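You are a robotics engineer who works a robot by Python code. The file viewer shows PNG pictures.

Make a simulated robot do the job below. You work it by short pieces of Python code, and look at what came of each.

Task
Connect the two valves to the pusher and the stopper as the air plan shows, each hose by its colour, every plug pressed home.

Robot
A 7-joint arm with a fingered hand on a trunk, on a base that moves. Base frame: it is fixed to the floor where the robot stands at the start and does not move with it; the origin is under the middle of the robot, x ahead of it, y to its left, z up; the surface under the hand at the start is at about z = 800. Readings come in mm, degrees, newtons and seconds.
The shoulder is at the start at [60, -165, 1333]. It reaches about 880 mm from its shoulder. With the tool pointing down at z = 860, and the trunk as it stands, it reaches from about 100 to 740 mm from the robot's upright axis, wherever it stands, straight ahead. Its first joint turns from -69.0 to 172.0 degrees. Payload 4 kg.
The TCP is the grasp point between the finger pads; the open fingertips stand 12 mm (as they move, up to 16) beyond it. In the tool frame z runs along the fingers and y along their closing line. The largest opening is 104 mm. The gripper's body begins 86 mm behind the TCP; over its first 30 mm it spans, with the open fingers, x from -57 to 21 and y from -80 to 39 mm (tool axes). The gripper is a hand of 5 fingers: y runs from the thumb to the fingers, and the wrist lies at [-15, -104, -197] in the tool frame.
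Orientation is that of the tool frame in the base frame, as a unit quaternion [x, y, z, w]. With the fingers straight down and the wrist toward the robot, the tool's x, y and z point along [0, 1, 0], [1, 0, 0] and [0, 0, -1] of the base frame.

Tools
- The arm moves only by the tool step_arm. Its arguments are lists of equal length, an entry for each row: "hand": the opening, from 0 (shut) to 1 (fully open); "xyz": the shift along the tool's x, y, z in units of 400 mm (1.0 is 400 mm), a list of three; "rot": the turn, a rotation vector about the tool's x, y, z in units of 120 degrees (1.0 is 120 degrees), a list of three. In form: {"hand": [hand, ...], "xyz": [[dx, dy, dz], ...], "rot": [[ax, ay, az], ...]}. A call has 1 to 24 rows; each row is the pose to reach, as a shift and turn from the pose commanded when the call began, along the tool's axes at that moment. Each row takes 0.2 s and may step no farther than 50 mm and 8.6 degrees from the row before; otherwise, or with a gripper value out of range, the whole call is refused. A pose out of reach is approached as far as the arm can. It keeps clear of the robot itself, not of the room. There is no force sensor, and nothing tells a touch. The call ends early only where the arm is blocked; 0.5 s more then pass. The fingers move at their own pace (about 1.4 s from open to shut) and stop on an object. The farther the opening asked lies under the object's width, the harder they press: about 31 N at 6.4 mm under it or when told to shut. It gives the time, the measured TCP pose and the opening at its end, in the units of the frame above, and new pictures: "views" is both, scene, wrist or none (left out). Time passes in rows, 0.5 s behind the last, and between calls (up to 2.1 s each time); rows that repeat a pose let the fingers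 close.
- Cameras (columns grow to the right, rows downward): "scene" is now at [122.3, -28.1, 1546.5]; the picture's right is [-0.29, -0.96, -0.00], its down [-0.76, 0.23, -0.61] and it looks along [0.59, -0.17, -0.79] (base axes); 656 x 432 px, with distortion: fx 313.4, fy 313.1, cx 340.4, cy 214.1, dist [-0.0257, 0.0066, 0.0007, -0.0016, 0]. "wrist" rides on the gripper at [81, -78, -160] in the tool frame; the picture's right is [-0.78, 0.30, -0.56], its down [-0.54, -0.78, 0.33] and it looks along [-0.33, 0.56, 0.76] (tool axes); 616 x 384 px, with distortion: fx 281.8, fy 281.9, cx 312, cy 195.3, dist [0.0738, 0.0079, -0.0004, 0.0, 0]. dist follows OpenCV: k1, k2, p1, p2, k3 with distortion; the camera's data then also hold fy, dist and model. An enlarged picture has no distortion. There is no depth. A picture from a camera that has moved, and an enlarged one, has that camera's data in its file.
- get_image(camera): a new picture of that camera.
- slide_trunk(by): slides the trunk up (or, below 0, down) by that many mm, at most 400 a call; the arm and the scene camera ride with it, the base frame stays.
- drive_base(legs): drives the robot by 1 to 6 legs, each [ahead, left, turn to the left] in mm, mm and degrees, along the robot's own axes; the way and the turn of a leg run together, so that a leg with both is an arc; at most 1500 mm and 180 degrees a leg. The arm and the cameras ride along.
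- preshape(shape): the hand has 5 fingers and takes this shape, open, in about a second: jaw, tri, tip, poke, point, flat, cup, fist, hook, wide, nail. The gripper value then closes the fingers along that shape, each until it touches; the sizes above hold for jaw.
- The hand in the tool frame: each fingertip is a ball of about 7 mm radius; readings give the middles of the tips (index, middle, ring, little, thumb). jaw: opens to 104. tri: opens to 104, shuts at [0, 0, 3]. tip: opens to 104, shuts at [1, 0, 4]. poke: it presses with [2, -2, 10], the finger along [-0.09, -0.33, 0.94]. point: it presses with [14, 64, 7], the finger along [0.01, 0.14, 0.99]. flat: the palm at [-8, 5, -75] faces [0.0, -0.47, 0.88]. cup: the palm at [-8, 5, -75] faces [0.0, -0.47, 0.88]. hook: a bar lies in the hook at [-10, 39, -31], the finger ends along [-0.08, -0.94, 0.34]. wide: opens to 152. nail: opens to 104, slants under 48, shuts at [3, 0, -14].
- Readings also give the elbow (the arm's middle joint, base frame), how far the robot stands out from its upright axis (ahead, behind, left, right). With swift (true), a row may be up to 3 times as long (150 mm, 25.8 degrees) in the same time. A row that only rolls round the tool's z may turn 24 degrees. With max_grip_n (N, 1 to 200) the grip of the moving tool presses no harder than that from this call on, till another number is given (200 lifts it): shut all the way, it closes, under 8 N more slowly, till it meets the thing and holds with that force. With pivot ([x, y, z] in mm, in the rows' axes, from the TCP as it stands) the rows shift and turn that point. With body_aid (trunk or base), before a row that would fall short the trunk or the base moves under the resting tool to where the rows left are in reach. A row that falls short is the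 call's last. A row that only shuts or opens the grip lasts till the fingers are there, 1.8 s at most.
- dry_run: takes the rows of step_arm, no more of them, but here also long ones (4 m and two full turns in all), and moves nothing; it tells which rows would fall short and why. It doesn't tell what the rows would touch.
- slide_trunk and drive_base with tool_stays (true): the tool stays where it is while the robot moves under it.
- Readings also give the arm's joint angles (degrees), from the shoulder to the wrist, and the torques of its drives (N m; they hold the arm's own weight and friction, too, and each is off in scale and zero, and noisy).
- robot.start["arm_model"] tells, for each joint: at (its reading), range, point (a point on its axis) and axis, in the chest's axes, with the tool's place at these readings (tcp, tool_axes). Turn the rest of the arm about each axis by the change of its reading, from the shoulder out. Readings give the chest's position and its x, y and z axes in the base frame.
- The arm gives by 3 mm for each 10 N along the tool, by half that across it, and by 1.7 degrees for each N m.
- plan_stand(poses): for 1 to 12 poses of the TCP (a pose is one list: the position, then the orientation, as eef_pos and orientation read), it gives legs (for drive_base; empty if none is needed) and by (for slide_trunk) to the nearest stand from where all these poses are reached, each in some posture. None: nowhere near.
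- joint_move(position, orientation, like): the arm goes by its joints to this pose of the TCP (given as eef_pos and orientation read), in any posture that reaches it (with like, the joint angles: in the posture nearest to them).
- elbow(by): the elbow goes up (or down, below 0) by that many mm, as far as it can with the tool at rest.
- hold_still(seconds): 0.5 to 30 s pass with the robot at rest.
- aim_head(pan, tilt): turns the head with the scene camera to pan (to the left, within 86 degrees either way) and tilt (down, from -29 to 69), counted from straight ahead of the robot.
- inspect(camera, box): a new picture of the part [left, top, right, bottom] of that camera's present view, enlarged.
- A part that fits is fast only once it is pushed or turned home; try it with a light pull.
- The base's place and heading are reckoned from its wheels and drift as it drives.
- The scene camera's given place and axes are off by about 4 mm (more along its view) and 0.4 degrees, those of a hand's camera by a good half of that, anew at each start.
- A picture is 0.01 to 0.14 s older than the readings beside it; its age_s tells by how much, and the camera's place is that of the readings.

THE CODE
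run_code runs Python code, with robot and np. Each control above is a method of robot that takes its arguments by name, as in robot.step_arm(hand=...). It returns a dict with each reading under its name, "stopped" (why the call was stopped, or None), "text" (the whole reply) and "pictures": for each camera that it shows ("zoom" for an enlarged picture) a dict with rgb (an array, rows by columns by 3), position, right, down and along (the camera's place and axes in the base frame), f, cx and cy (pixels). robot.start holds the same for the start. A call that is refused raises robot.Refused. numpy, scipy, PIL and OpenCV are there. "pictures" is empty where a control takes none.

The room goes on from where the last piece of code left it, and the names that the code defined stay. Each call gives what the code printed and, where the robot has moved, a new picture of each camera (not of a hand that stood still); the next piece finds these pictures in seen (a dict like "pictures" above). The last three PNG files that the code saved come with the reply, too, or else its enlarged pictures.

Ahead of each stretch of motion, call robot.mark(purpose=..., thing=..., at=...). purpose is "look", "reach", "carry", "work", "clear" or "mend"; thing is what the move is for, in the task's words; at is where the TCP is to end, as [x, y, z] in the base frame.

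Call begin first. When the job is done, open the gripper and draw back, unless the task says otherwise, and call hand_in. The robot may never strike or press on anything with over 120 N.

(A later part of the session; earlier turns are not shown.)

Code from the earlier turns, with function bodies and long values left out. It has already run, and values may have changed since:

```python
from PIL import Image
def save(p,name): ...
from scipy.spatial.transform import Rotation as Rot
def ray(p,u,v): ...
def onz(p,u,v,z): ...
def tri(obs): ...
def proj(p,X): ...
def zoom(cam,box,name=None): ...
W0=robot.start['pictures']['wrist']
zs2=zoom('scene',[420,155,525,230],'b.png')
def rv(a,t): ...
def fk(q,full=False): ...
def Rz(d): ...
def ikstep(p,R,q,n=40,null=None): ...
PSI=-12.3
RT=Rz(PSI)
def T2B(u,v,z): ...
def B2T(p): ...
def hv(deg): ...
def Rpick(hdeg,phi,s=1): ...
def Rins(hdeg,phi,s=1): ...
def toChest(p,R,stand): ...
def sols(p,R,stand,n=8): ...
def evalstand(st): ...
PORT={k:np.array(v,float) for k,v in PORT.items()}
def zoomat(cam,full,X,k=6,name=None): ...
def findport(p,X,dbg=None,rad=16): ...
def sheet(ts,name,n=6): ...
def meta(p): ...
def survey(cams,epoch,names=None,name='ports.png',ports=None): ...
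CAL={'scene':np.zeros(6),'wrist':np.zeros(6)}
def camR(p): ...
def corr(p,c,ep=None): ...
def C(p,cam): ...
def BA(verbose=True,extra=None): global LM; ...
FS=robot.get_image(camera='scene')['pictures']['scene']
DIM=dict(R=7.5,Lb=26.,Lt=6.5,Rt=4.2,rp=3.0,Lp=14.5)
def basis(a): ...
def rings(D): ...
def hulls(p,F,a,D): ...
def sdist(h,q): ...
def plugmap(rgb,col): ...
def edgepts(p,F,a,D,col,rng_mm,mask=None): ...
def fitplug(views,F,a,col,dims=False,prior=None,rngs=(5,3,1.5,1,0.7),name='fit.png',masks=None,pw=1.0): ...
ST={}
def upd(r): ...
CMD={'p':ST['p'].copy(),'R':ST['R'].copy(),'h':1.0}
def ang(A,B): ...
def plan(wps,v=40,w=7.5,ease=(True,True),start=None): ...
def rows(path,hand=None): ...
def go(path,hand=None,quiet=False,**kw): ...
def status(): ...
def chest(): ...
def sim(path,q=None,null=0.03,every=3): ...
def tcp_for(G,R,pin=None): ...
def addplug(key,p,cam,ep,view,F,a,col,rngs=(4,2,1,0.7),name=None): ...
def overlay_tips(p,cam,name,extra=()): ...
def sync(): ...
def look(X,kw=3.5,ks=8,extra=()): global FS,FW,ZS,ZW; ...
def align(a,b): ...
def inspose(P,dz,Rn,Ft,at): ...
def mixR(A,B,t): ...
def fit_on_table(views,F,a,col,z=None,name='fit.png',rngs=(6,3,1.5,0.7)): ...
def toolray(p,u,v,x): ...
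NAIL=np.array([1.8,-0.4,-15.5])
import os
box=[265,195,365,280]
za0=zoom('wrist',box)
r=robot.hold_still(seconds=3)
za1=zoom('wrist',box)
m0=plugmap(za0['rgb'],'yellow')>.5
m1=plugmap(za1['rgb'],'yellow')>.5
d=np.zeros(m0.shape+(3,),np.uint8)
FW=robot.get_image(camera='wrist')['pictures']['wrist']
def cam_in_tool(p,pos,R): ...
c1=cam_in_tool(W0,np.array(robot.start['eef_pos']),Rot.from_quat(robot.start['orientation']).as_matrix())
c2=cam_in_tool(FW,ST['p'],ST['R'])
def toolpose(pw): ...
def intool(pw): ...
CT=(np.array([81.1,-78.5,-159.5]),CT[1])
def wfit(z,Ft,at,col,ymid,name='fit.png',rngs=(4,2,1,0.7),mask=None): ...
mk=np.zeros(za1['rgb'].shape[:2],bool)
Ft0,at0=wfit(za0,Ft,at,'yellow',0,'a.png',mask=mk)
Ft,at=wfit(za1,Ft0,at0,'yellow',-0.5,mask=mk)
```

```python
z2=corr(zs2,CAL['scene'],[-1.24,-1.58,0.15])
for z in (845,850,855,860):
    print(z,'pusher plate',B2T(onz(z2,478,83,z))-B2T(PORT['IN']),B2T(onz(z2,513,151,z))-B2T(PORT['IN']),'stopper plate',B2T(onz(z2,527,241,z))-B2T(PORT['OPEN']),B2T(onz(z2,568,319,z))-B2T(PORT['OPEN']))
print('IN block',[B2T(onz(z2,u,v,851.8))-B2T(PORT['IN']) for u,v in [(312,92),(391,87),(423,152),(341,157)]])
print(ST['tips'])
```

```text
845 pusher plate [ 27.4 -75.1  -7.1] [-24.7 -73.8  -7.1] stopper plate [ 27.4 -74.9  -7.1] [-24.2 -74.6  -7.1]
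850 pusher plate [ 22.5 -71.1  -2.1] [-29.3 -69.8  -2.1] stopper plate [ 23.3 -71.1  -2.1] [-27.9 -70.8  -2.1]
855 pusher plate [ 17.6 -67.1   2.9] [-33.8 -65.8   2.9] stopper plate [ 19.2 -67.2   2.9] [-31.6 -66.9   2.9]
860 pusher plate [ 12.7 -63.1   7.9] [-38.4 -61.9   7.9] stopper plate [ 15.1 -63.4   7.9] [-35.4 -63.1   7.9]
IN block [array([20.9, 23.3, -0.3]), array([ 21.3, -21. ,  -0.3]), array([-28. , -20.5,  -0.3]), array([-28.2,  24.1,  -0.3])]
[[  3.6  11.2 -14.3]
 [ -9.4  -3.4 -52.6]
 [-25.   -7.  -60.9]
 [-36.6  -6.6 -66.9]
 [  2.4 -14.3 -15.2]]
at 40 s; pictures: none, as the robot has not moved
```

```python
robot.mark(purpose='carry',thing='yellow hose plug to pusher IN',at=[665,-645,856])
Rn=Rins(76+PSI,54,-1);at=np.array([-.81,0.0,.585]);at/=np.linalg.norm(at)
ph,Rh=inspose(PORT['IN'],12,Rn,Ft,at)
p0=CMD['p'];R0=CMD['R']
path=plan([(p0*.6+ph*.4+[0,0,28],mixR(R0,Rh,.55))],v=20,w=6)
r=go(path)
look(ST['p']+ST['R']@NAIL,5,10)
Ft,at=wfit(ZW,Ft,at,'yellow',-0.5)
```

```text
t 42.4 p [ 615.7 -570.1  902.6] meas-cmd [ 0.5 -2.1 -0.2] rot [-0.37, 0.18, -0.11] w 9.4 idx [  3.6  11.2 -14.3] th [  2.4 -14.3 -15.2] 
  q [  7.9  71.4 -22.5  93.   55.4 -36.   39.7] tq [6.03, 10.82, 7.8, 1.4, -0.23, 0.93, 0.0] chest z 1273.5
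fit rms 0.03 n [[54, 22]]
F [ -6.8  -0.3 -13.1] a [-93.7  10.  -33.4] phi 109.6 pinch at -8.1 axis pt [  0.8  -1.1 -10.4]
at 42 s; pictures: scene, wrist, w.png, s.png, fit.png
```

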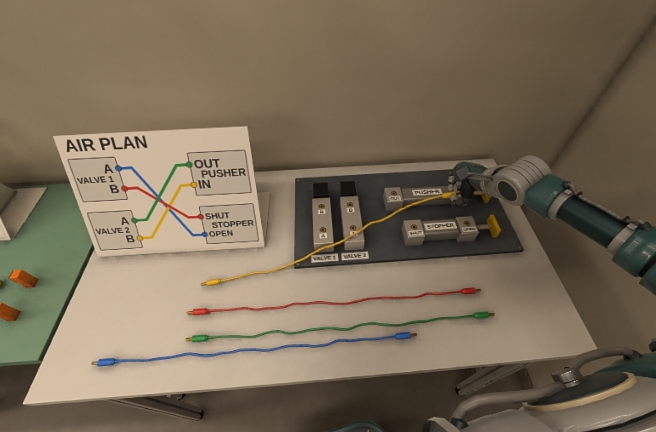

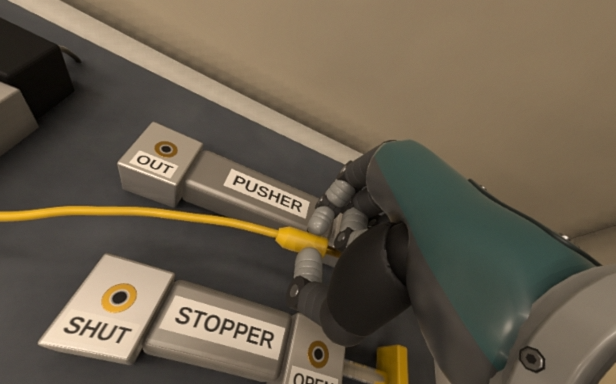

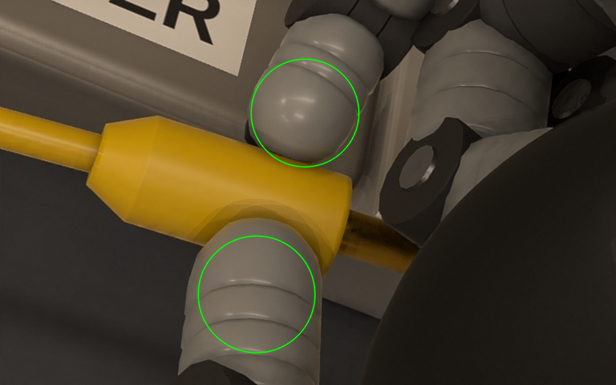

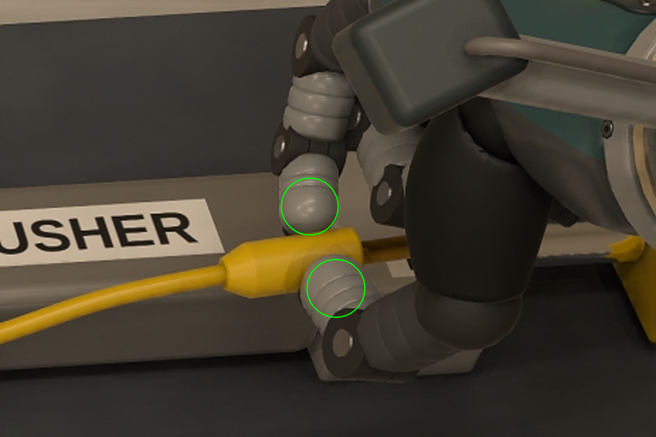

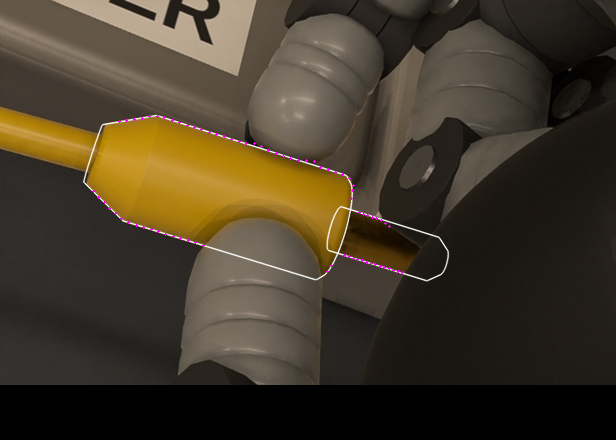

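```python
robot.mark(purpose='mend',thing='yellow hose plug, swivelled in the pinch',at=[665,-650,850])
AXP=np.array([2.,-0.8,-11.5])
Rg=Rpick(-76+PSI,45,-1)
G=T2B(786,-490,859+14)
pg=G-Rg@AXP
p0=CMD['p'];R0=CMD['R']
path=plan([(p0*.4+pg*.6+[0,0,8],mixR(R0,Rg,.6)),(pg,Rg)],v=14,w=6)
print(len(path),robot.dry_run(**rows(path))['text'])
r=go(path)
look(ST['p']+ST['R']@NAIL,4,10)
Ft,at=wfit(ZW,AXP+8*np.array([-.85,0,.52]),np.array([-.85,0,.52]),'yellow',-0.5,rngs=(7,4,2,1,0.7))
```

```text
12 every row is in reach
fingertips at the last pose, as now bent (base frame): [[675.0, -644.0, 874.0], [660.0, -625.0, 910.0], [657.0, -631.0, 927.0], [657.0, -634.0, 939.0], [650.0, -644.0, 876.0]]
t 45.1 p [ 665.7 -657.2  867.4] meas-cmd [ 1.  -1.5  1.1] rot [-0.18, 0.0, -0.21] w 9.7 idx [  3.6  11.2 -14.3] th [  2.4 -14.3 -15.2] 
  q [ 27.2  54.7 -39.7  78.3   4.  -53.1  20.2] tq [8.51, 8.53, 6.62, 2.33, -0.66, 0.42, 0.08] chest z 1274.2
fit rms 0.05 n [[46, 12]]
F [-4.8  0.1 -2.9] a [-87.2   5.4  48.7] phi 60.8 pinch at -12.3 axis pt [ 5.9 -0.6 -8.9]
at 45 s; pictures: scene, wrist, w.png, s.png, fit.png
```

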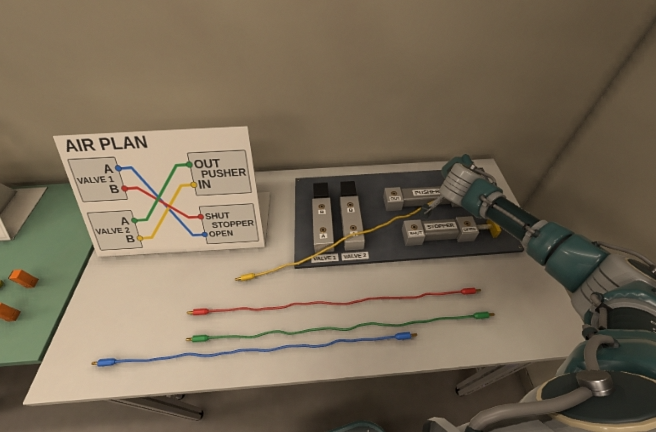

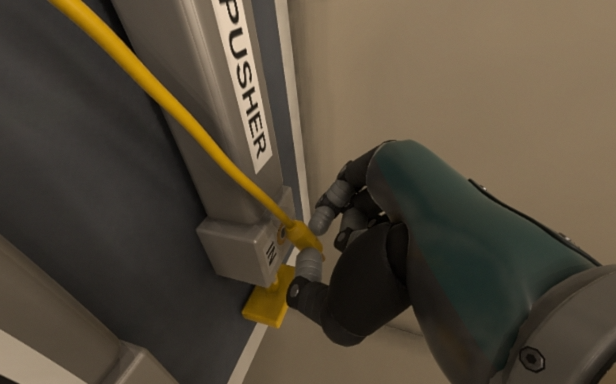

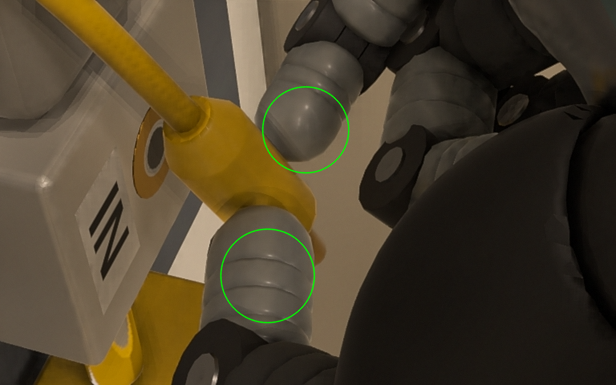

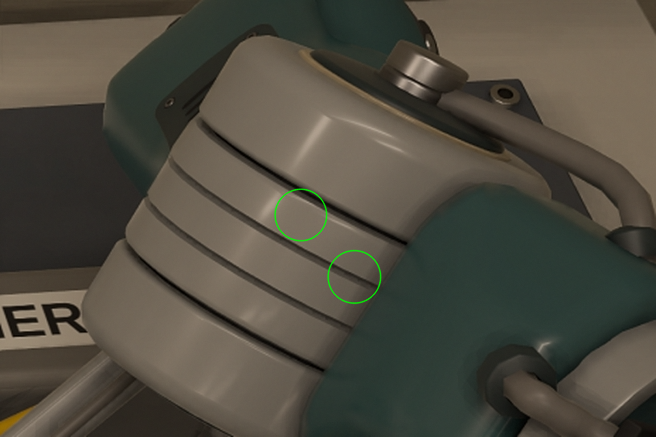

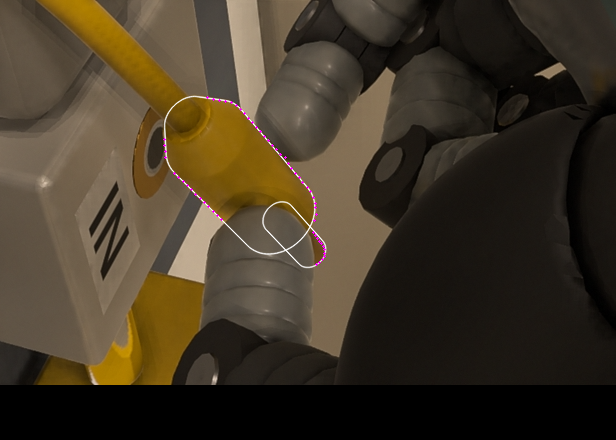

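```python
za2=zoom('wrist',box)
Image.fromarray(np.hstack([za1['rgb'],za2['rgb']])).save('a.png')
zoom('wrist',[298,218,330,254],'b.png')
Fb=ST['p']+ST['R']@Ft;ab=ST['R']@at;print(B2T(Fb),B2T(ab)*100,B2T(PORT['IN']))
```

```text
[ 790.8 -501.6  872.8] [ 28.2 -91.9  27.5] [ 788.7 -488.3  852.1]
at 45 s; pictures: a.png, b.png
```

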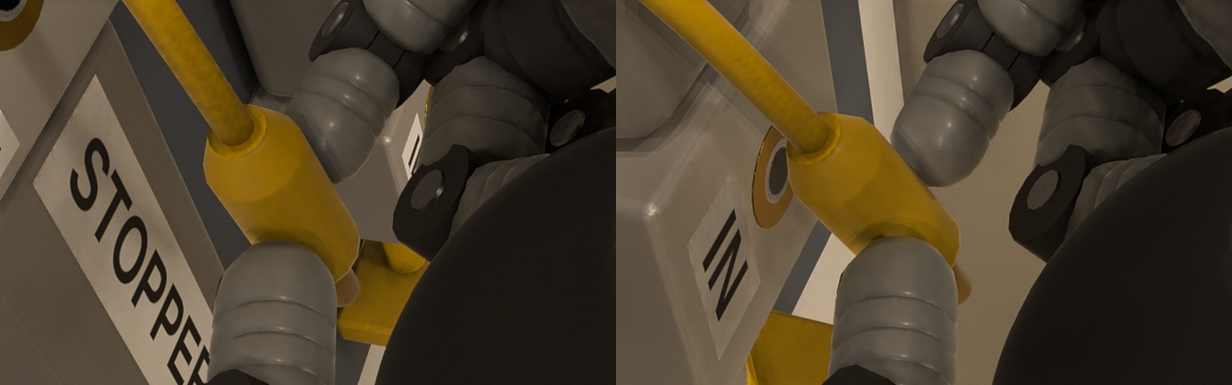

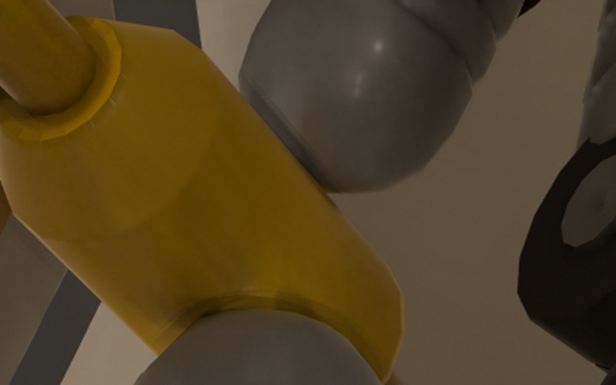

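```python
p=CMD['p'].copy();R=CMD['R']
d=RT@np.array([-1.5,0,0])
r=go([(p+d*k+[0,0,z],R) for k,z in ((.5,-5),(1,-10),(1,-13))])
look(ST['p']+ST['R']@NAIL,4,10);Image.open('w.png').save('a.png')
p=CMD['p'].copy()
r=go([(p,R)]+[(p+[0,0,z],R) for z in (3,14,28,34)],[0.24]*5)
r=robot.preshape(shape='tri');upd(r);CMD['h']=1.0;status();print(ST['tips'])
look(PORT['IN'],3,10);os.remove('s.png')
```

```text
t 46.1 p [ 662.8 -656.6  856.3] meas-cmd [-0.4 -1.2  3. ] rot [-0.26, -0.23, -0.12] w 9.8 idx [  3.6  11.2 -14.3] th [  1.1 -12.8 -15.7] 
  q [ 26.4  53.9 -39.7  77.    2.6 -51.8  21.2] tq [7.22, 6.92, 5.23, 1.93, -0.16, 0.37, 0.15] chest z 1272.7
t 48.5 p [ 663.8 -656.5  887.9] meas-cmd [ 0.6 -1.1  0.6] rot [-0.18, -0.15, -0.15] w 25.4 idx [  1.7  20.2 -13.9] th [  1.9 -20.6 -14.6] 
  q [ 27.2  56.7 -38.7  81.8   6.2 -55.4  18.9] tq [8.85, 8.83, 6.81, 2.0, -0.56, 0.48, -0.02] chest z 1273.9
t 49.4 p [ 663.7 -656.8  887.9] meas-cmd [ 0.5 -1.4  0.6] rot [-0.08, -0.1, -0.25] w 97.6 idx [ 8.3 56.9  2.6] th [  1.4 -58.    2.8] 
  q [ 27.2  56.7 -38.7  81.8   6.2 -55.4  18.9] tq [8.38, 8.51, 6.72, 2.48, -0.62, 0.4, 0.07] chest z 1273.9
[[  8.3  56.9   2.6]
 [ -9.   54.7   3.5]
 [-23.3  -7.2 -56.1]
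 [-36.4  -8.4 -62.6]
 [  1.4 -58.    2.8]]
at 49 s; pictures: scene, wrist, a.png, w.png
```

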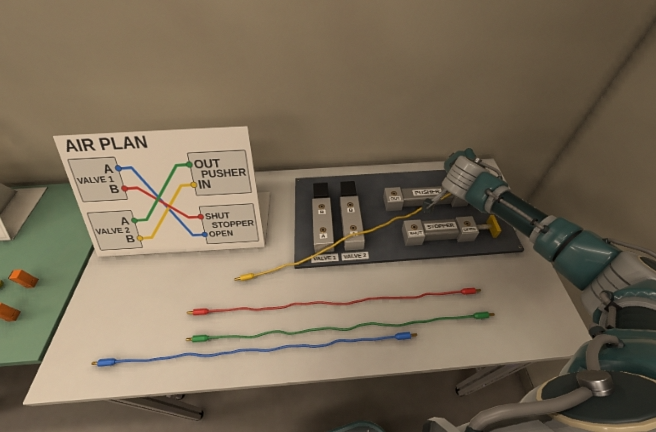

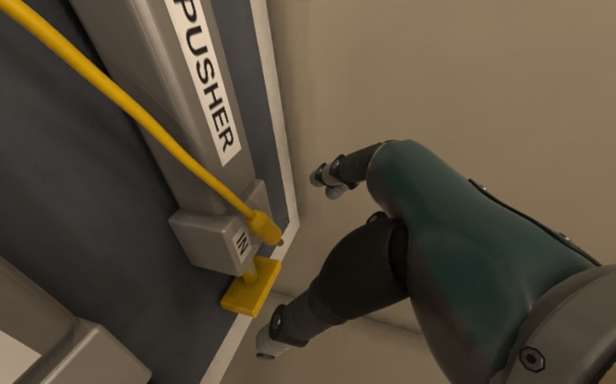

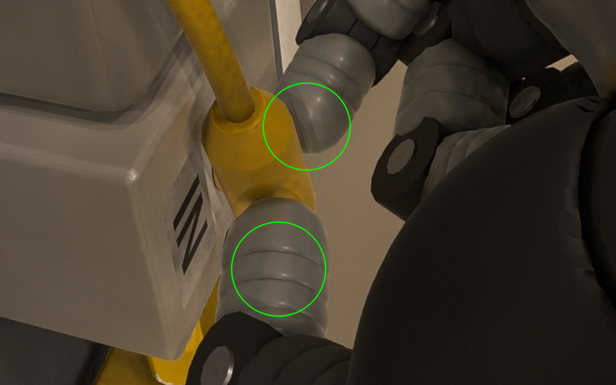

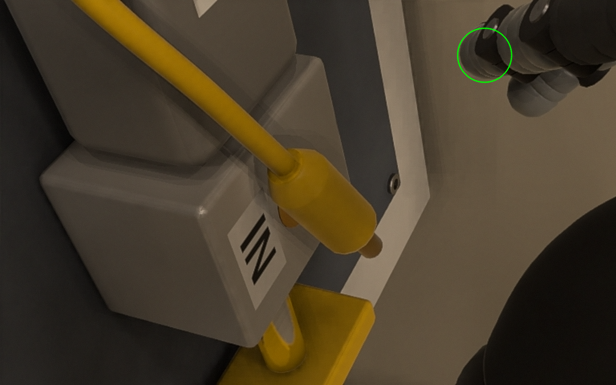

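```python
zz=zoomat('wrist',FW,PORT['IN']+[0,0,10],6)
def pr(F,a):
    low=min((F-a*s)[2]-6.9*np.sqrt(1-a[2]**2) for s in (0.5,26.2));return [(low-852.2)*2]
Fy,ay=fitplug([C(zz,'wrist')],T2B(790,-501,862),T2B(.28,-.95,.12),'yellow',rngs=(6,4,2,1,.7),prior=pr)
print(B2T(Fy),B2T(ay)*100)
```

```text
fit rms 0.05 n [[52, 18]]
[ 792.5 -500.2  862. ] [ 37.5 -92.1  10.9]
at 49 s; pictures: fit.png
```

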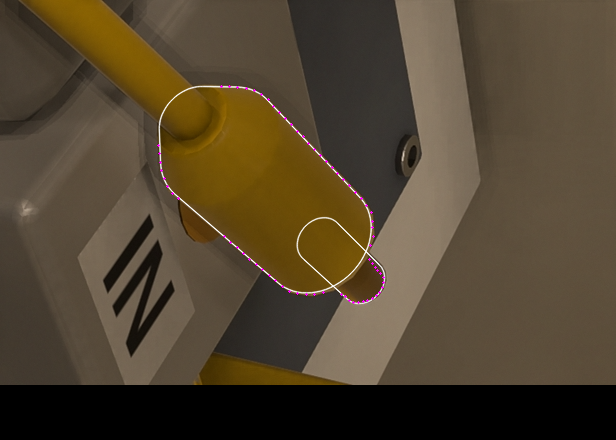

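```python
def trigrasp(F,a,phi,s,sp=-21,ayw=0.14,roll=0):
    """hand pose that pinches a lying plug (front face F, axis a); returns TCP pose, plug pose in the tool"""
    f=np.radians(phi);a=a/np.linalg.norm(a)
    th=np.array([0.5,-14,3.0]);lo=np.array([8.3,13,4.0]) if s<0 else np.array([-9.,13,4.5])
    at=np.array([s*np.sin(f),ayw,np.cos(f)]);at/=np.linalg.norm(at)
    L=lo-th;L=L-(L@at)*at;L/=np.linalg.norm(L)
    lw=np.cross(a,[0,0,1.])*s;lw/=np.linalg.norm(lw)
    R=np.stack([a,lw,np.cross(a,lw)],1)@np.stack([at,L,np.cross(at,L)],1).T
    R=rv(a,np.radians(roll))@R
    c=(th+lo)/2
    return F+sp*a-R@c,R,c-sp*at,at
pg,Rg,Ft,at=trigrasp(Fy,ay,57,-1)
print(pg,Rg*100,ang(Rg,ST['R']))
tp=np.array([[8.3,20,4],[-9,20,4.5],[.5,-21,3]]);print([B2T(pg+Rg@t) for t in tp])
robot.mark(purpose='mend',thing='yellow hose plug on the IN block (three-finger grip)',at=[float(x) for x in pg])
sync()
path=plan([(pg+[0,0,28],Rg),(pg+[0,0,8],Rg)],v=14,w=5)
n=len(path);r=go(path,0.23,max_grip_n=8);print(ST['tips'])
look(pg,4,10,extra=[Fy-21*ay]);os.remove('s.png')
print('want',pg,'at',ST['p'])
```

```text
[ 663.7 -638.4  865.1] [[  7.8  98.   18.4]
 [ 79.5   5.1 -60.5]
 [-60.2  19.4 -77.5]] 13.387371078324756
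[array([ 803.8, -472.8,  860.9]), array([ 805.6, -486.8,  870.9]), array([ 765.4, -489. ,  858.4])]
t 51.2 p [ 663.8 -637.8  873.2] meas-cmd [0.1 0.6 0.1] rot [-0.12, 0.05, 0.17] w 24.9 idx [ 9.4 18.7  4. ] th [ -0.1 -20.6   2.4] 
  q [ 19.1  58.4 -34.9  84.8  -0.2 -44.4  34.2] tq [8.09, 8.67, 6.73, 1.84, -0.53, 0.24, 0.0] chest z 1274.3
[[  9.4  18.7   4. ]
 [ -9.   17.8   3.7]
 [-23.3  -7.2 -56.1]
 [-36.4  -8.4 -62.6]
 [ -0.1 -20.6   2.4]]
want [ 663.7 -638.4  865.1] at [ 663.8 -637.8  873.2]
at 51 s; pictures: scene, wrist, w.png
```

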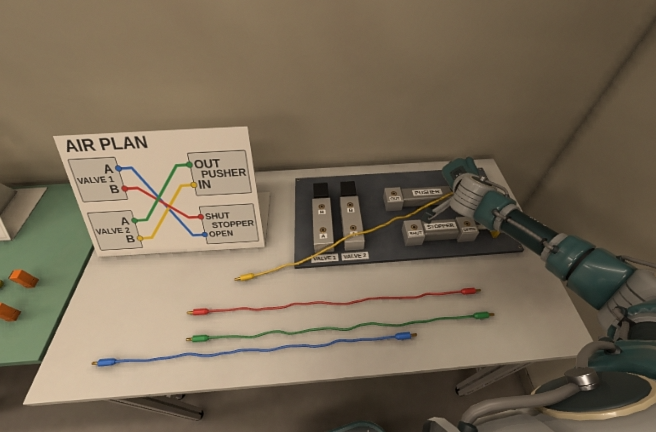

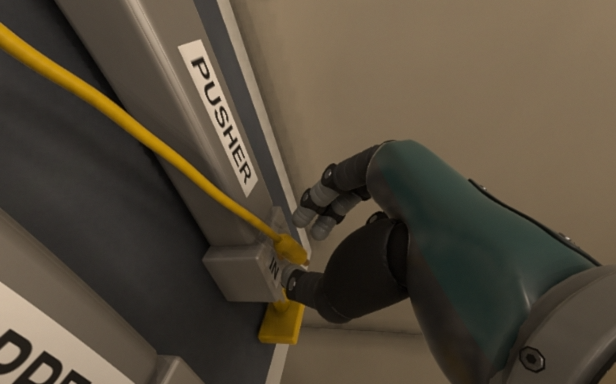

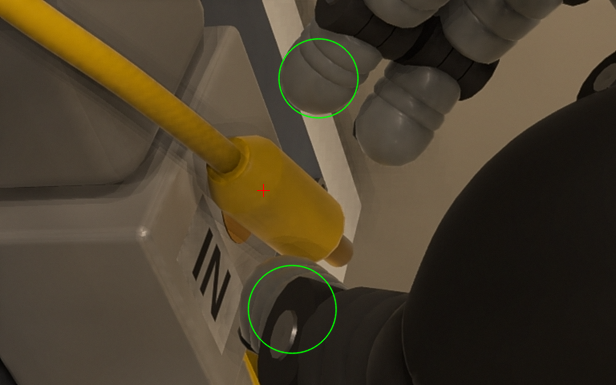

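```python
p=CMD['p'].copy();R=CMD['R']
r=go([(p+[0,0,z],R) for z in (-4.5,-7.5,-8.2)])
r=go([(CMD['p'],R)],[0.0],max_grip_n=8);print(ST['tips'][[0,1,4]])
box=[260,190,370,290]
def wfit(z,Ft,at,col,c,name='fit.png',rngs=(4,2,1,0.7),mask=None,wy=0.7):
    def pr(F,a):
        t=(c-F)@a;X=F+t*a
        return [(X[1]-c[1])*wy]
    F,a=fitplug([intool(z)],Ft,at,col,name=name,rngs=rngs,prior=pr,masks=None if mask is None else [mask])
    s='F %s a %s phi %.1f |'%(F,a*100,np.degrees(np.arctan2(abs(a[0]),a[2])))
    n=np.cross([0,1,0],a);n*=np.sign(n[2])/np.linalg.norm(n)
    for nm,t in zip(('idx','mid','th'),ST['tips'][[0,1,4]]): s+=' %s s=%.1f o=%.1f d=%.1f'%(nm,(t-F)@a,(F-t)@n,np.linalg.norm(np.cross(t-F,a)))
    print(s);return F,a
z0=zoom('wrist',box)
CP=np.array([4.,-0.3,3.5])
Ft,at=wfit(z0,Ft,at,'yellow',CP)
```

```text
t 52.3 p [ 663.1 -637.8  867.1] meas-cmd [-0.6  0.6  2.2] rot [-0.36, 0.09, 0.04] w 24.0 idx [ 9.4 18.7  4. ] th [ -0.7 -19.1   3.2] 
  q [ 19.1  57.6 -35.   83.6  -1.  -43.8  34.3] tq [6.77, 8.4, 5.78, 1.44, -0.17, 0.18, 0.08] chest z 1273.0
t 53.5 p [ 663.4 -638.   866.8] meas-cmd [-0.3  0.4  1.9] rot [-0.18, -0.08, 0.03] w 7.2 idx [ 8.8 12.9  3.9] th [ -0.3 -10.7   3.8] 
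  q [ 18.9  57.6 -34.8  83.6  -1.5 -43.6  34.7] tq [5.7, 7.61, 5.24, 1.93, -0.13, 0.25, 0.12] chest z 1273.0
[[  8.8  12.9   3.9]
 [ -8.4   9.7   3.9]
 [ -0.3 -10.7   3.8]]
fit rms 0.07 n [[36, 0]]
F [-10.7  -2.5  14.1] a [-83.8 -12.9  52.9] phi 57.7 | idx s=-23.7 o=-1.8 d=12.5 mid s=-8.9 o=7.4 d=13.4 th s=-13.1 o=3.2 d=10.5
at 54 s; pictures: scene, wrist, fit.png
```

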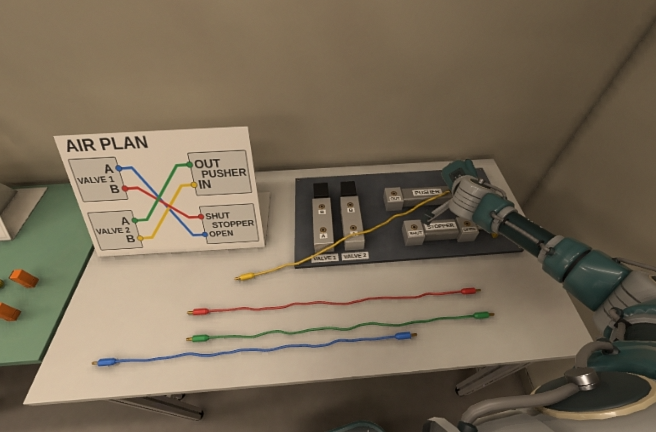

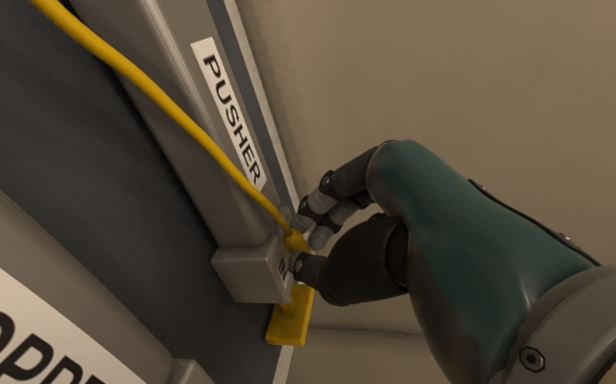

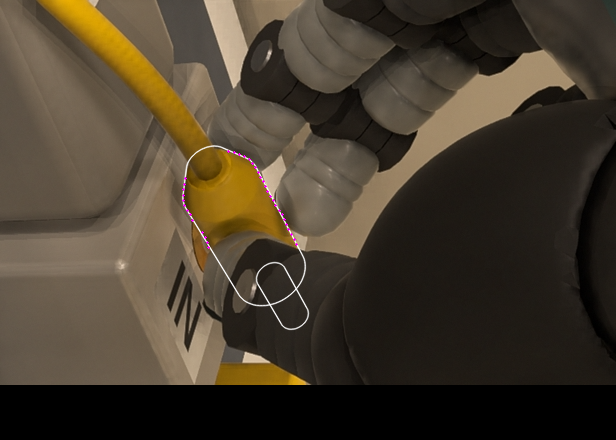

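```python
robot.mark(purpose='carry',thing='yellow hose plug to pusher IN',at=[665,-645,868])
Rn=Rins(76+PSI,57,-1)
ph,Rh=inspose(PORT['IN'],10,Rn,Ft,at)
p0=CMD['p'];R0=CMD['R']
path=plan([(p0+[0,0,14],R0),(p0*.6+ph*.4+[0,0,17],mixR(R0,Rh,.4))],v=9,w=6)
r=go(path);print(ST['tips'][[0,1,4]])
z1=zoom('wrist',box)
Ft,at=wfit(z1,Ft,at,'yellow',CP)
look(ST['p'],4,10);os.remove('w.png')
```

```text
t 56.8 p [ 663.3 -642.3  892.5] meas-cmd [-0.5  1.1 -1. ] rot [0.09, -0.03, 0.09] w 0.2 idx [9.8 4.5 4.1] th [ 1.7 -3.3  3.2] 
  q [ 21.1  69.3 -36.8  77.9  52.  -21.4  26.2] tq [6.86, 10.85, 7.6, 1.3, -0.18, 1.1, 0.02] chest z 1274.0
[[ 9.8  4.5  4.1]
 [-8.9  3.1  4. ]
 [ 1.7 -3.3  3.2]]
fit rms 0.00 n [[0, 0]]
F [-7.6 -5.1 22. ] a [-83.5 -24.2  49.5] phi 59.3 | idx s=-25.7 o=6.5 d=7.4 mid s=-9.8 o=16.1 d=17.2 th s=-17.5 o=11.4 d=11.6
at 57 s; pictures: scene, wrist, fit.png, s.png
```

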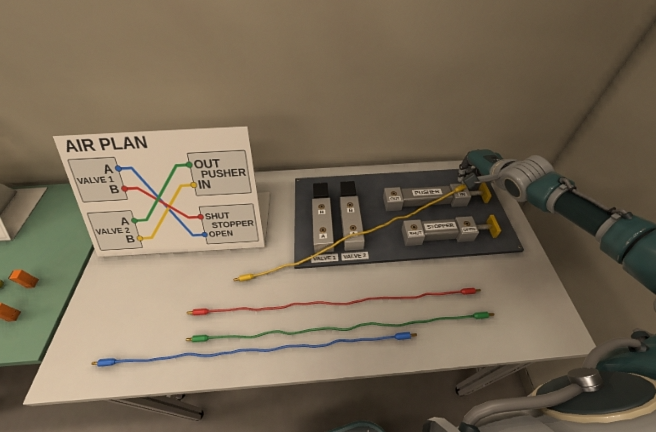

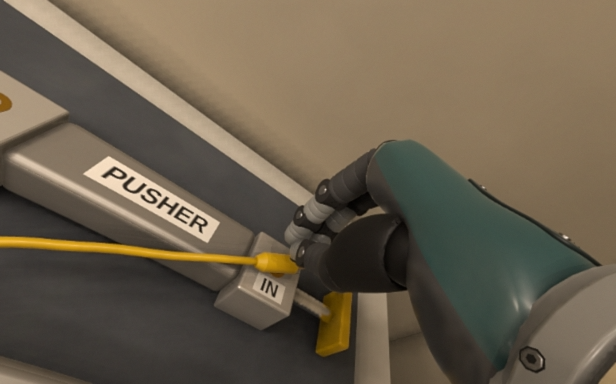

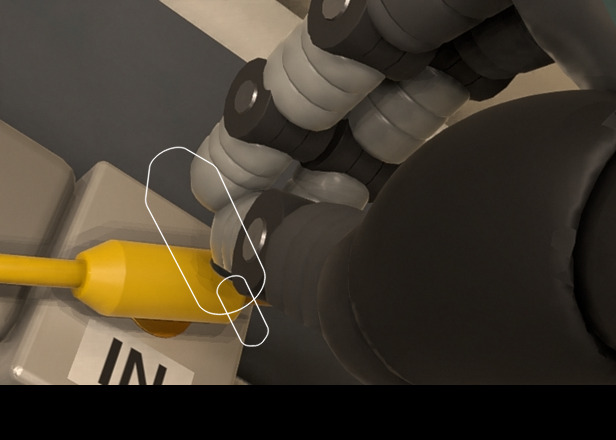

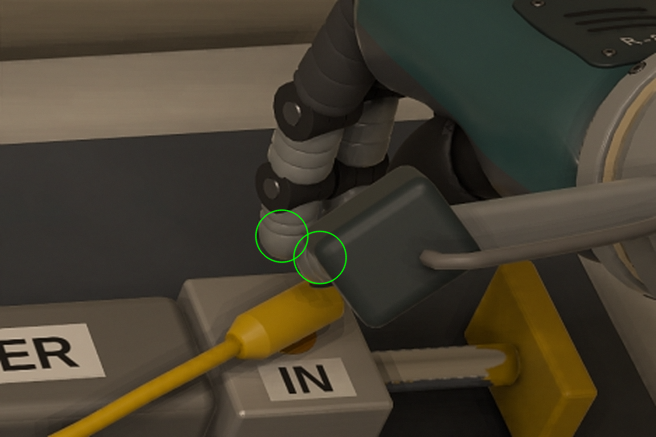

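```python
zz=zoomat('wrist',FW,T2B(786,-487,860),6);zs=zoomat('scene',FS,T2B(786,-487,860),12)
Fy,ay=fitplug([C(zz,'wrist'),C(zs,'scene')],Fy,ay,'yellow',rngs=(6,4,2,1,.7),prior=lambda F,a:[pr(F,a)[0]*.3])
print(B2T(Fy),B2T(ay)*100)
```

```text
fit rms 0.23 n [[30, 10], [14, 8]]
[ 791.1 -493.4  858.5] [ 50.2 -79.7 -33.6]
at 57 s; pictures: fit.png
```

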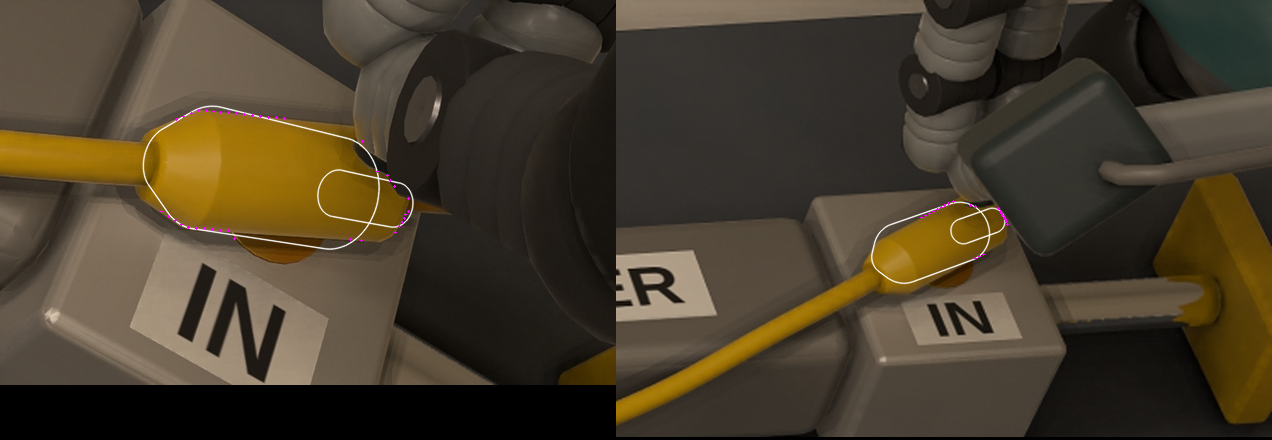

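```python
m1=np.zeros(zz['rgb'].shape[:2],bool);m1[:215,345:]=True;m1[232:,230:325]=True
m2=np.zeros(zs['rgb'].shape[:2],bool);m2[:225,335:]=True;m2[262:,310:370]=True
Fy,ay=fitplug([C(zz,'wrist'),C(zs,'scene')],T2B(793,-500,862),T2B(.37,-.92,.1),'yellow',rngs=(3,2,1,.7),masks=[m1,m2],prior=lambda F,a:[pr(F,a)[0]*.3,(a[2]-0.1)*5])
print(B2T(Fy),B2T(ay)*100)
```

```text
fit rms 0.10 n [[20, 0], [41, 0]]
[ 801.8 -504.   850.7] [ 42.1 -90.   11.3]
at 57 s; pictures: fit.png
```

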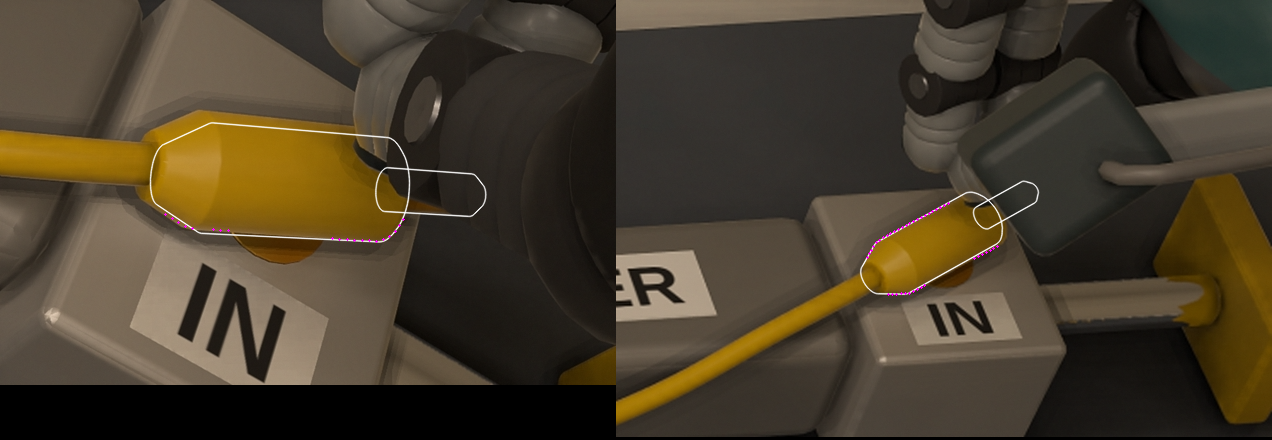

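```python
m1=np.zeros(zz['rgb'].shape[:2],bool);m1[130:215,345:]=True;m1[232:,230:325]=True
prz=lambda F,a:[pr(F,a)[0]*5,(a[2]-0.1)*50]
F1,a1=fitplug([C(zz,'wrist')],T2B(793,-500,862),T2B(.37,-.92,.1),'yellow',rngs=(4,2,1,.7),masks=[m1],prior=prz,name='a.png');print(B2T(F1),B2T(a1)*100)
F2,a2=fitplug([C(zs,'scene')],F1,a1,'yellow',rngs=(3,2,1,.7),masks=[m2],prior=prz);print(B2T(F2),B2T(a2)*100)
```

```text
fit rms 0.03 n [[51, 0]]
[ 793.6 -498.2  861.7] [ 40.6 -90.8  10.1]
fit rms 0.05 n [[46, 0]]
[ 792.  -498.3  861.7] [ 40.4 -90.9  10.2]
at 57 s; pictures: a.png, fit.png
```

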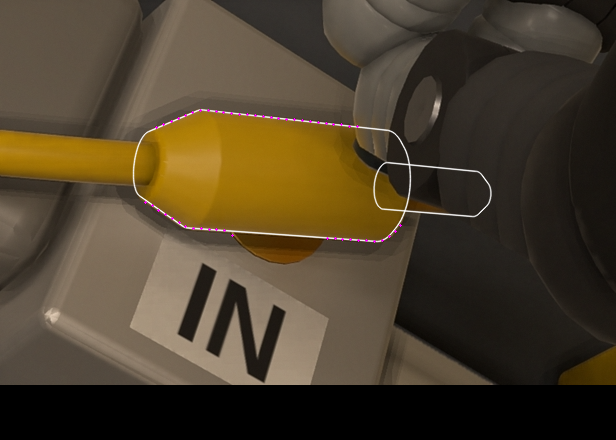

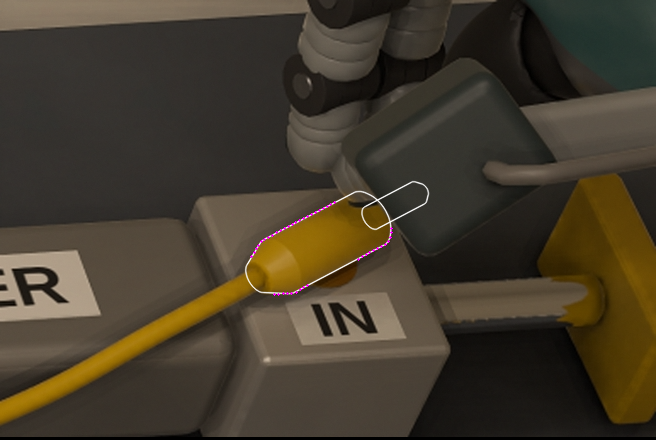

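```python
Fy=(F1+F2)/2;ay=a1
pg,Rg,Ft,at=trigrasp(Fy,ay,81,-1,sp=-18.3,ayw=0.0,roll=0)
tp=np.array([[8.3,20,4],[-9,20,4.5],[.5,-21,3]]);print([B2T(pg+Rg@t) for t in tp],ang(Rg,ST['R']))
robot.mark(purpose='mend',thing='yellow hose plug on the IN block (three-finger grip, square)',at=[float(x) for x in pg])
sync()
path=plan([(pg+[0,0,24],Rg),(pg+[0,0,8],Rg)],v=14,w=6)
r=go(path,0.23,max_grip_n=5)
p=CMD['p']+(pg-ST['p'])*[1,1,0];p[2]=pg[2]
print(p-CMD['p'])
r=go([(p+[0,0,z],Rg) for z in (3.5,0.5,-0.5)])
r=go([(CMD['p'],Rg)],[0.0],max_grip_n=5);print(ST['tips'][[0,1,4]])
z0=zoom('wrist',box);CP=np.array([0.,0,3.5])
Ft,at=wfit(z0,Ft,at,'yellow',CP)
```

```text
[array([ 802.5, -469.8,  860.1]), array([ 809.2, -485.2,  864. ]), array([ 768.2, -493.5,  859.7])] 26.514581078884547
t 59.0 p [ 666.4 -641.1  872.7] meas-cmd [0.9 0.  0.3] rot [-0.1, 0.33, 0.09] w 22.9 idx [ 9.5 18.5  3.5] th [ -0.5 -19.8   3.3] 
  q [ 33.5  66.5 -47.5  72.1  67.1 -30.1 -12. ] tq [8.61, 9.12, 7.36, 1.28, -0.09, 1.1, 0.08] chest z 1274.0
[-0.9 -0.  -8. ]
t 59.7 p [ 664.  -640.2  866.4] meas-cmd [-0.7  1.   2.5] rot [-0.18, 0.23, 0.02] w 23.0 idx [ 9.5 18.5  3.5] th [ -1.6 -20.1   3.1] 
  q [ 33.2  65.9 -47.6  71.4  67.  -29.4 -12.3] tq [7.12, 8.43, 6.0, 0.86, -0.1, 0.83, 0.1] chest z 1274.1
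t 61.3 p [ 664.1 -640.   866. ] meas-cmd [-0.6  1.2  2.1] rot [-0.08, 0.15, -0.05] w 6.8 idx [ 8.3 11.4  3.4] th [ -1.6 -13.1   3.6] 
  q [ 33.2  65.8 -47.6  71.2  67.1 -29.3 -12.4] tq [7.33, 8.45, 5.84, 1.17, -0.06, 0.74, 0.01] chest z 1274.5
[[  8.3  11.4   3.4]
 [ -7.4  11.9   3.7]
 [ -1.6 -13.1   3.6]]
fit rms 0.05 n [[46, 0]]
F [-12.7  -0.    9.5] a [-97.5   4.2  21.9] phi 77.3 | idx s=-21.3 o=1.3 d=12.4 mid s=-5.9 o=4.5 d=13.0 th s=-12.7 o=3.3 d=13.0
at 61 s; pictures: scene, wrist, fit.png
```

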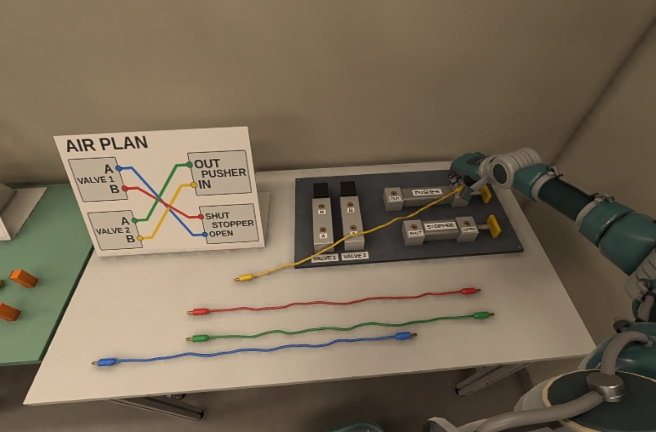

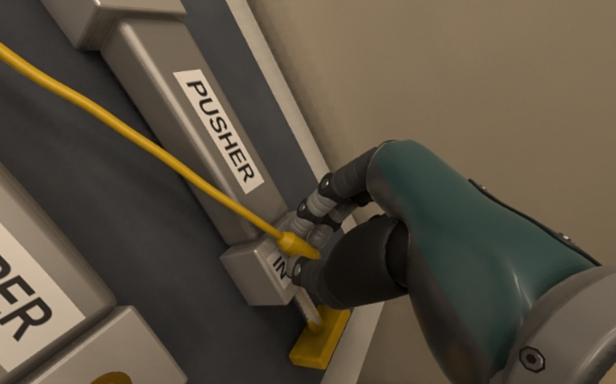

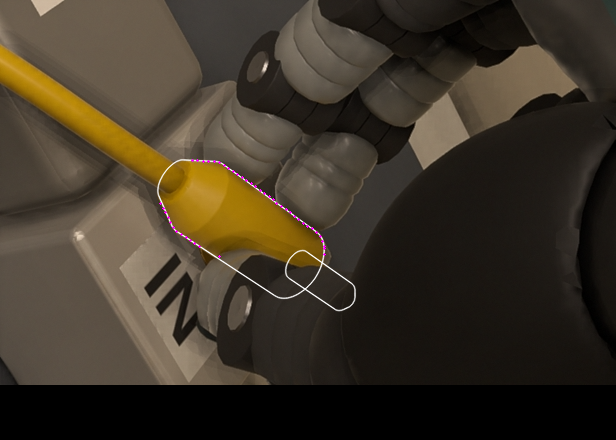

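```python
robot.mark(purpose='carry',thing='yellow hose plug to pusher IN',at=[665,-645,868])
p=CMD['p'].copy()
r=go([(p+[0,0,z],Rg) for z in (3,7,12,14)]);print(ST['tips'][[0,1,4]])
z1=zoom('wrist',box)
Ft,at=wfit(z1,Ft,at,'yellow',CP)
```

```text
t 62.4 p [ 664.7 -639.9  878. ] meas-cmd [0.  1.3 0.1] rot [-0.18, 0.23, 0.02] w 7.7 idx [ 9.1 10.2  3.8] th [ -1.3 -14.2   2.4] 
  q [ 33.5  67.1 -47.2  73.1  66.7 -30.6 -11.3] tq [7.81, 9.59, 6.96, 1.36, -0.05, 1.07, 0.09] chest z 1273.3
[[  9.1  10.2   3.8]
 [-10.2  11.9   4. ]
 [ -1.3 -14.2   2.4]]
fit rms 0.02 n [[46, 0]]
F [-12.3  -0.7   9. ] a [-97.8   0.8  20.8] phi 78.0 | idx s=-21.9 o=0.6 d=11.1 mid s=-3.0 o=4.4 d=13.4 th s=-12.3 o=4.1 d=14.0
at 62 s; pictures: scene, wrist, fit.png
```

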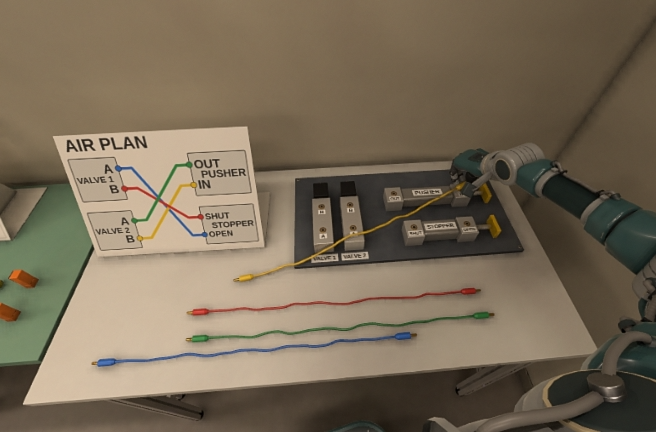

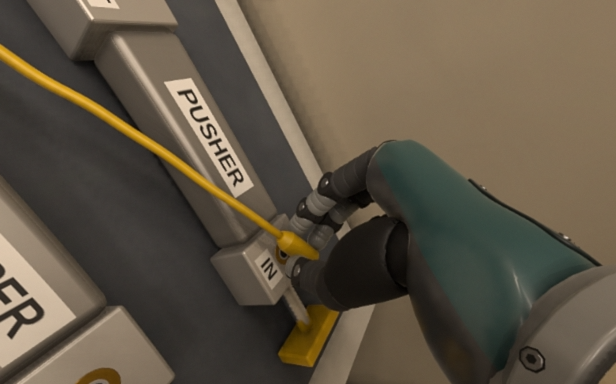

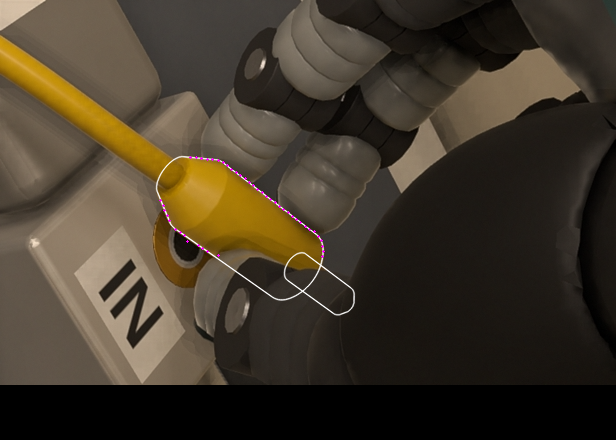

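```python
def inspose2(P,dz,h,t,s,Ft,at):
    """hand tilted t from upright; pin tip dz over P; sideways lean of the plug taken out"""
    Rn=Rins(h+PSI,t,s);a0=np.array([at[0],0,at[2]]);R=Rn@align(at,a0)
    return np.array(P)+[0,0,dz]-R@(Ft+DIM['Lp']*at),R
ph,Rh=inspose2(PORT['IN'],9,40,71,-1,Ft,at)
p0=CMD['p'];R0=CMD['R'];print(p0,ph,ang(R0,Rh))
pm=p0*.5+ph*.5;pm[2]=ph[2]
path=plan([(pm,mixR(R0,Rh,.5))],v=9,w=6.5)
print(robot.dry_run(**rows(path+plan([(ph,Rh)],v=9,w=6.5,start=path[-1])))['text'])
r=go(path);print(ST['tips'][[0,1,4]])
z1=zoom('wrist',box)
Ft,at=wfit(z1,Ft,at,'yellow',CP)
look(ST['p'],4,10);os.remove('w.png')
```

```text
[ 664.7 -641.2  877.9] [ 664.6 -647.1  890.5] 106.70282178224859
every row is in reach
fingertips at the last pose, as now bent (base frame): [[676.0, -654.0, 898.0], [671.0, -656.0, 881.0], [603.0, -673.0, 888.0], [594.0, -677.0, 878.0], [661.0, -634.0, 889.0]]
t 65.6 p [ 665.5 -644.5  889.2] meas-cmd [ 0.8 -0.4 -1.3] rot [-0.27, 0.02, -0.17] w 8.2 idx [ 9.1 10.2  3.8] th [ -0.7 -13.1   3.2] 
  q [ 13.8  67.3 -30.1  70.1 111.7 -10.9 -10.2] tq [7.07, 11.2, 6.86, 1.07, 0.05, 1.0, -0.07] chest z 1271.6
[[  9.1  10.2   3.8]
 [-10.2  11.9   4. ]
 [ -0.7 -13.1   3.2]]
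fit rms 0.05 n [[50, 5]]
F [-13.1  -0.4   9. ] a [-99.6   3.1   8.6] phi 85.1 | idx s=-22.3 o=3.2 d=11.8 mid s=-3.0 o=4.7 d=13.3 th s=-13.3 o=4.7 d=13.1
at 67 s; pictures: scene, wrist, fit.png, s.png
```

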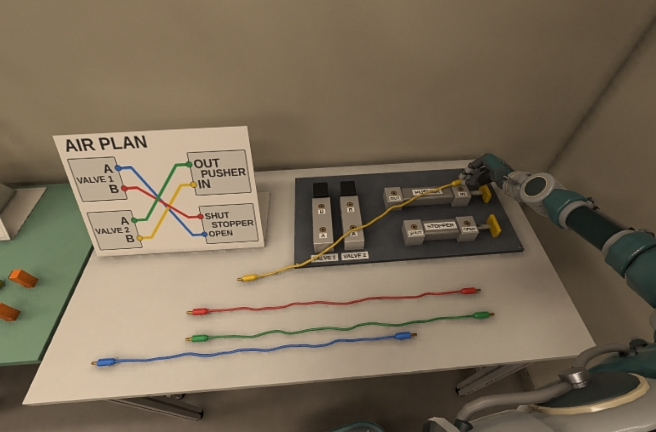

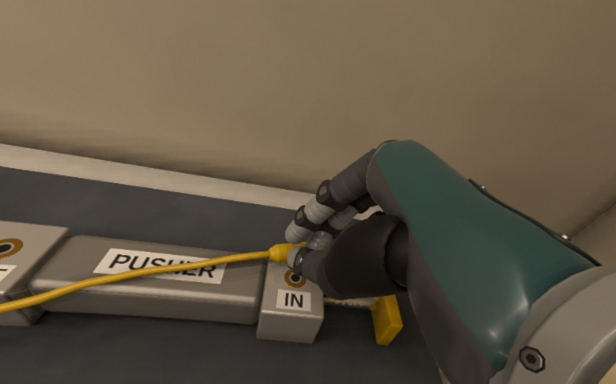

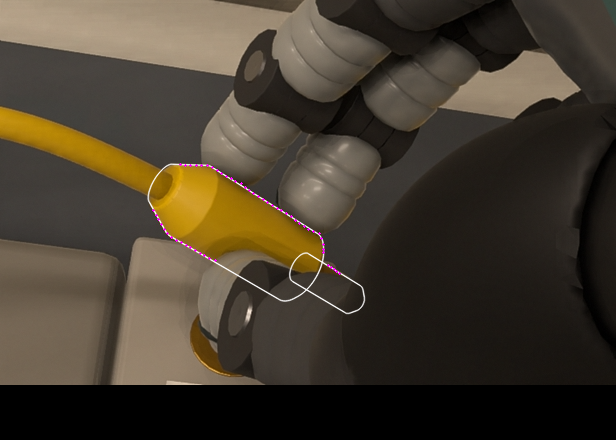

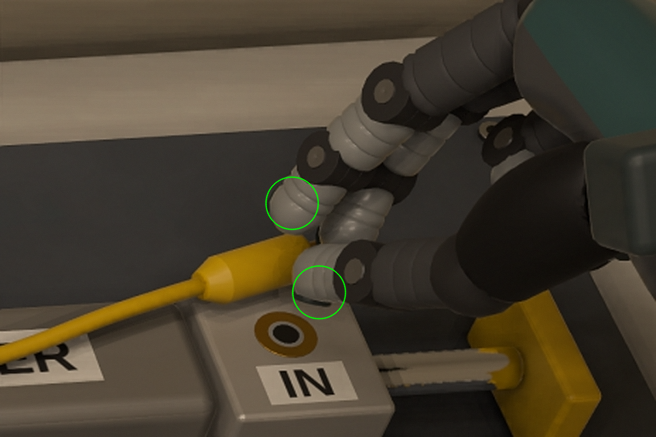

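```python
z1=zoom('wrist',[240,200,350,300],'a.png')
look(ST['p'],4,10);os.remove('w.png')
```

```text
at 67 s; pictures: a.png, s.png
```

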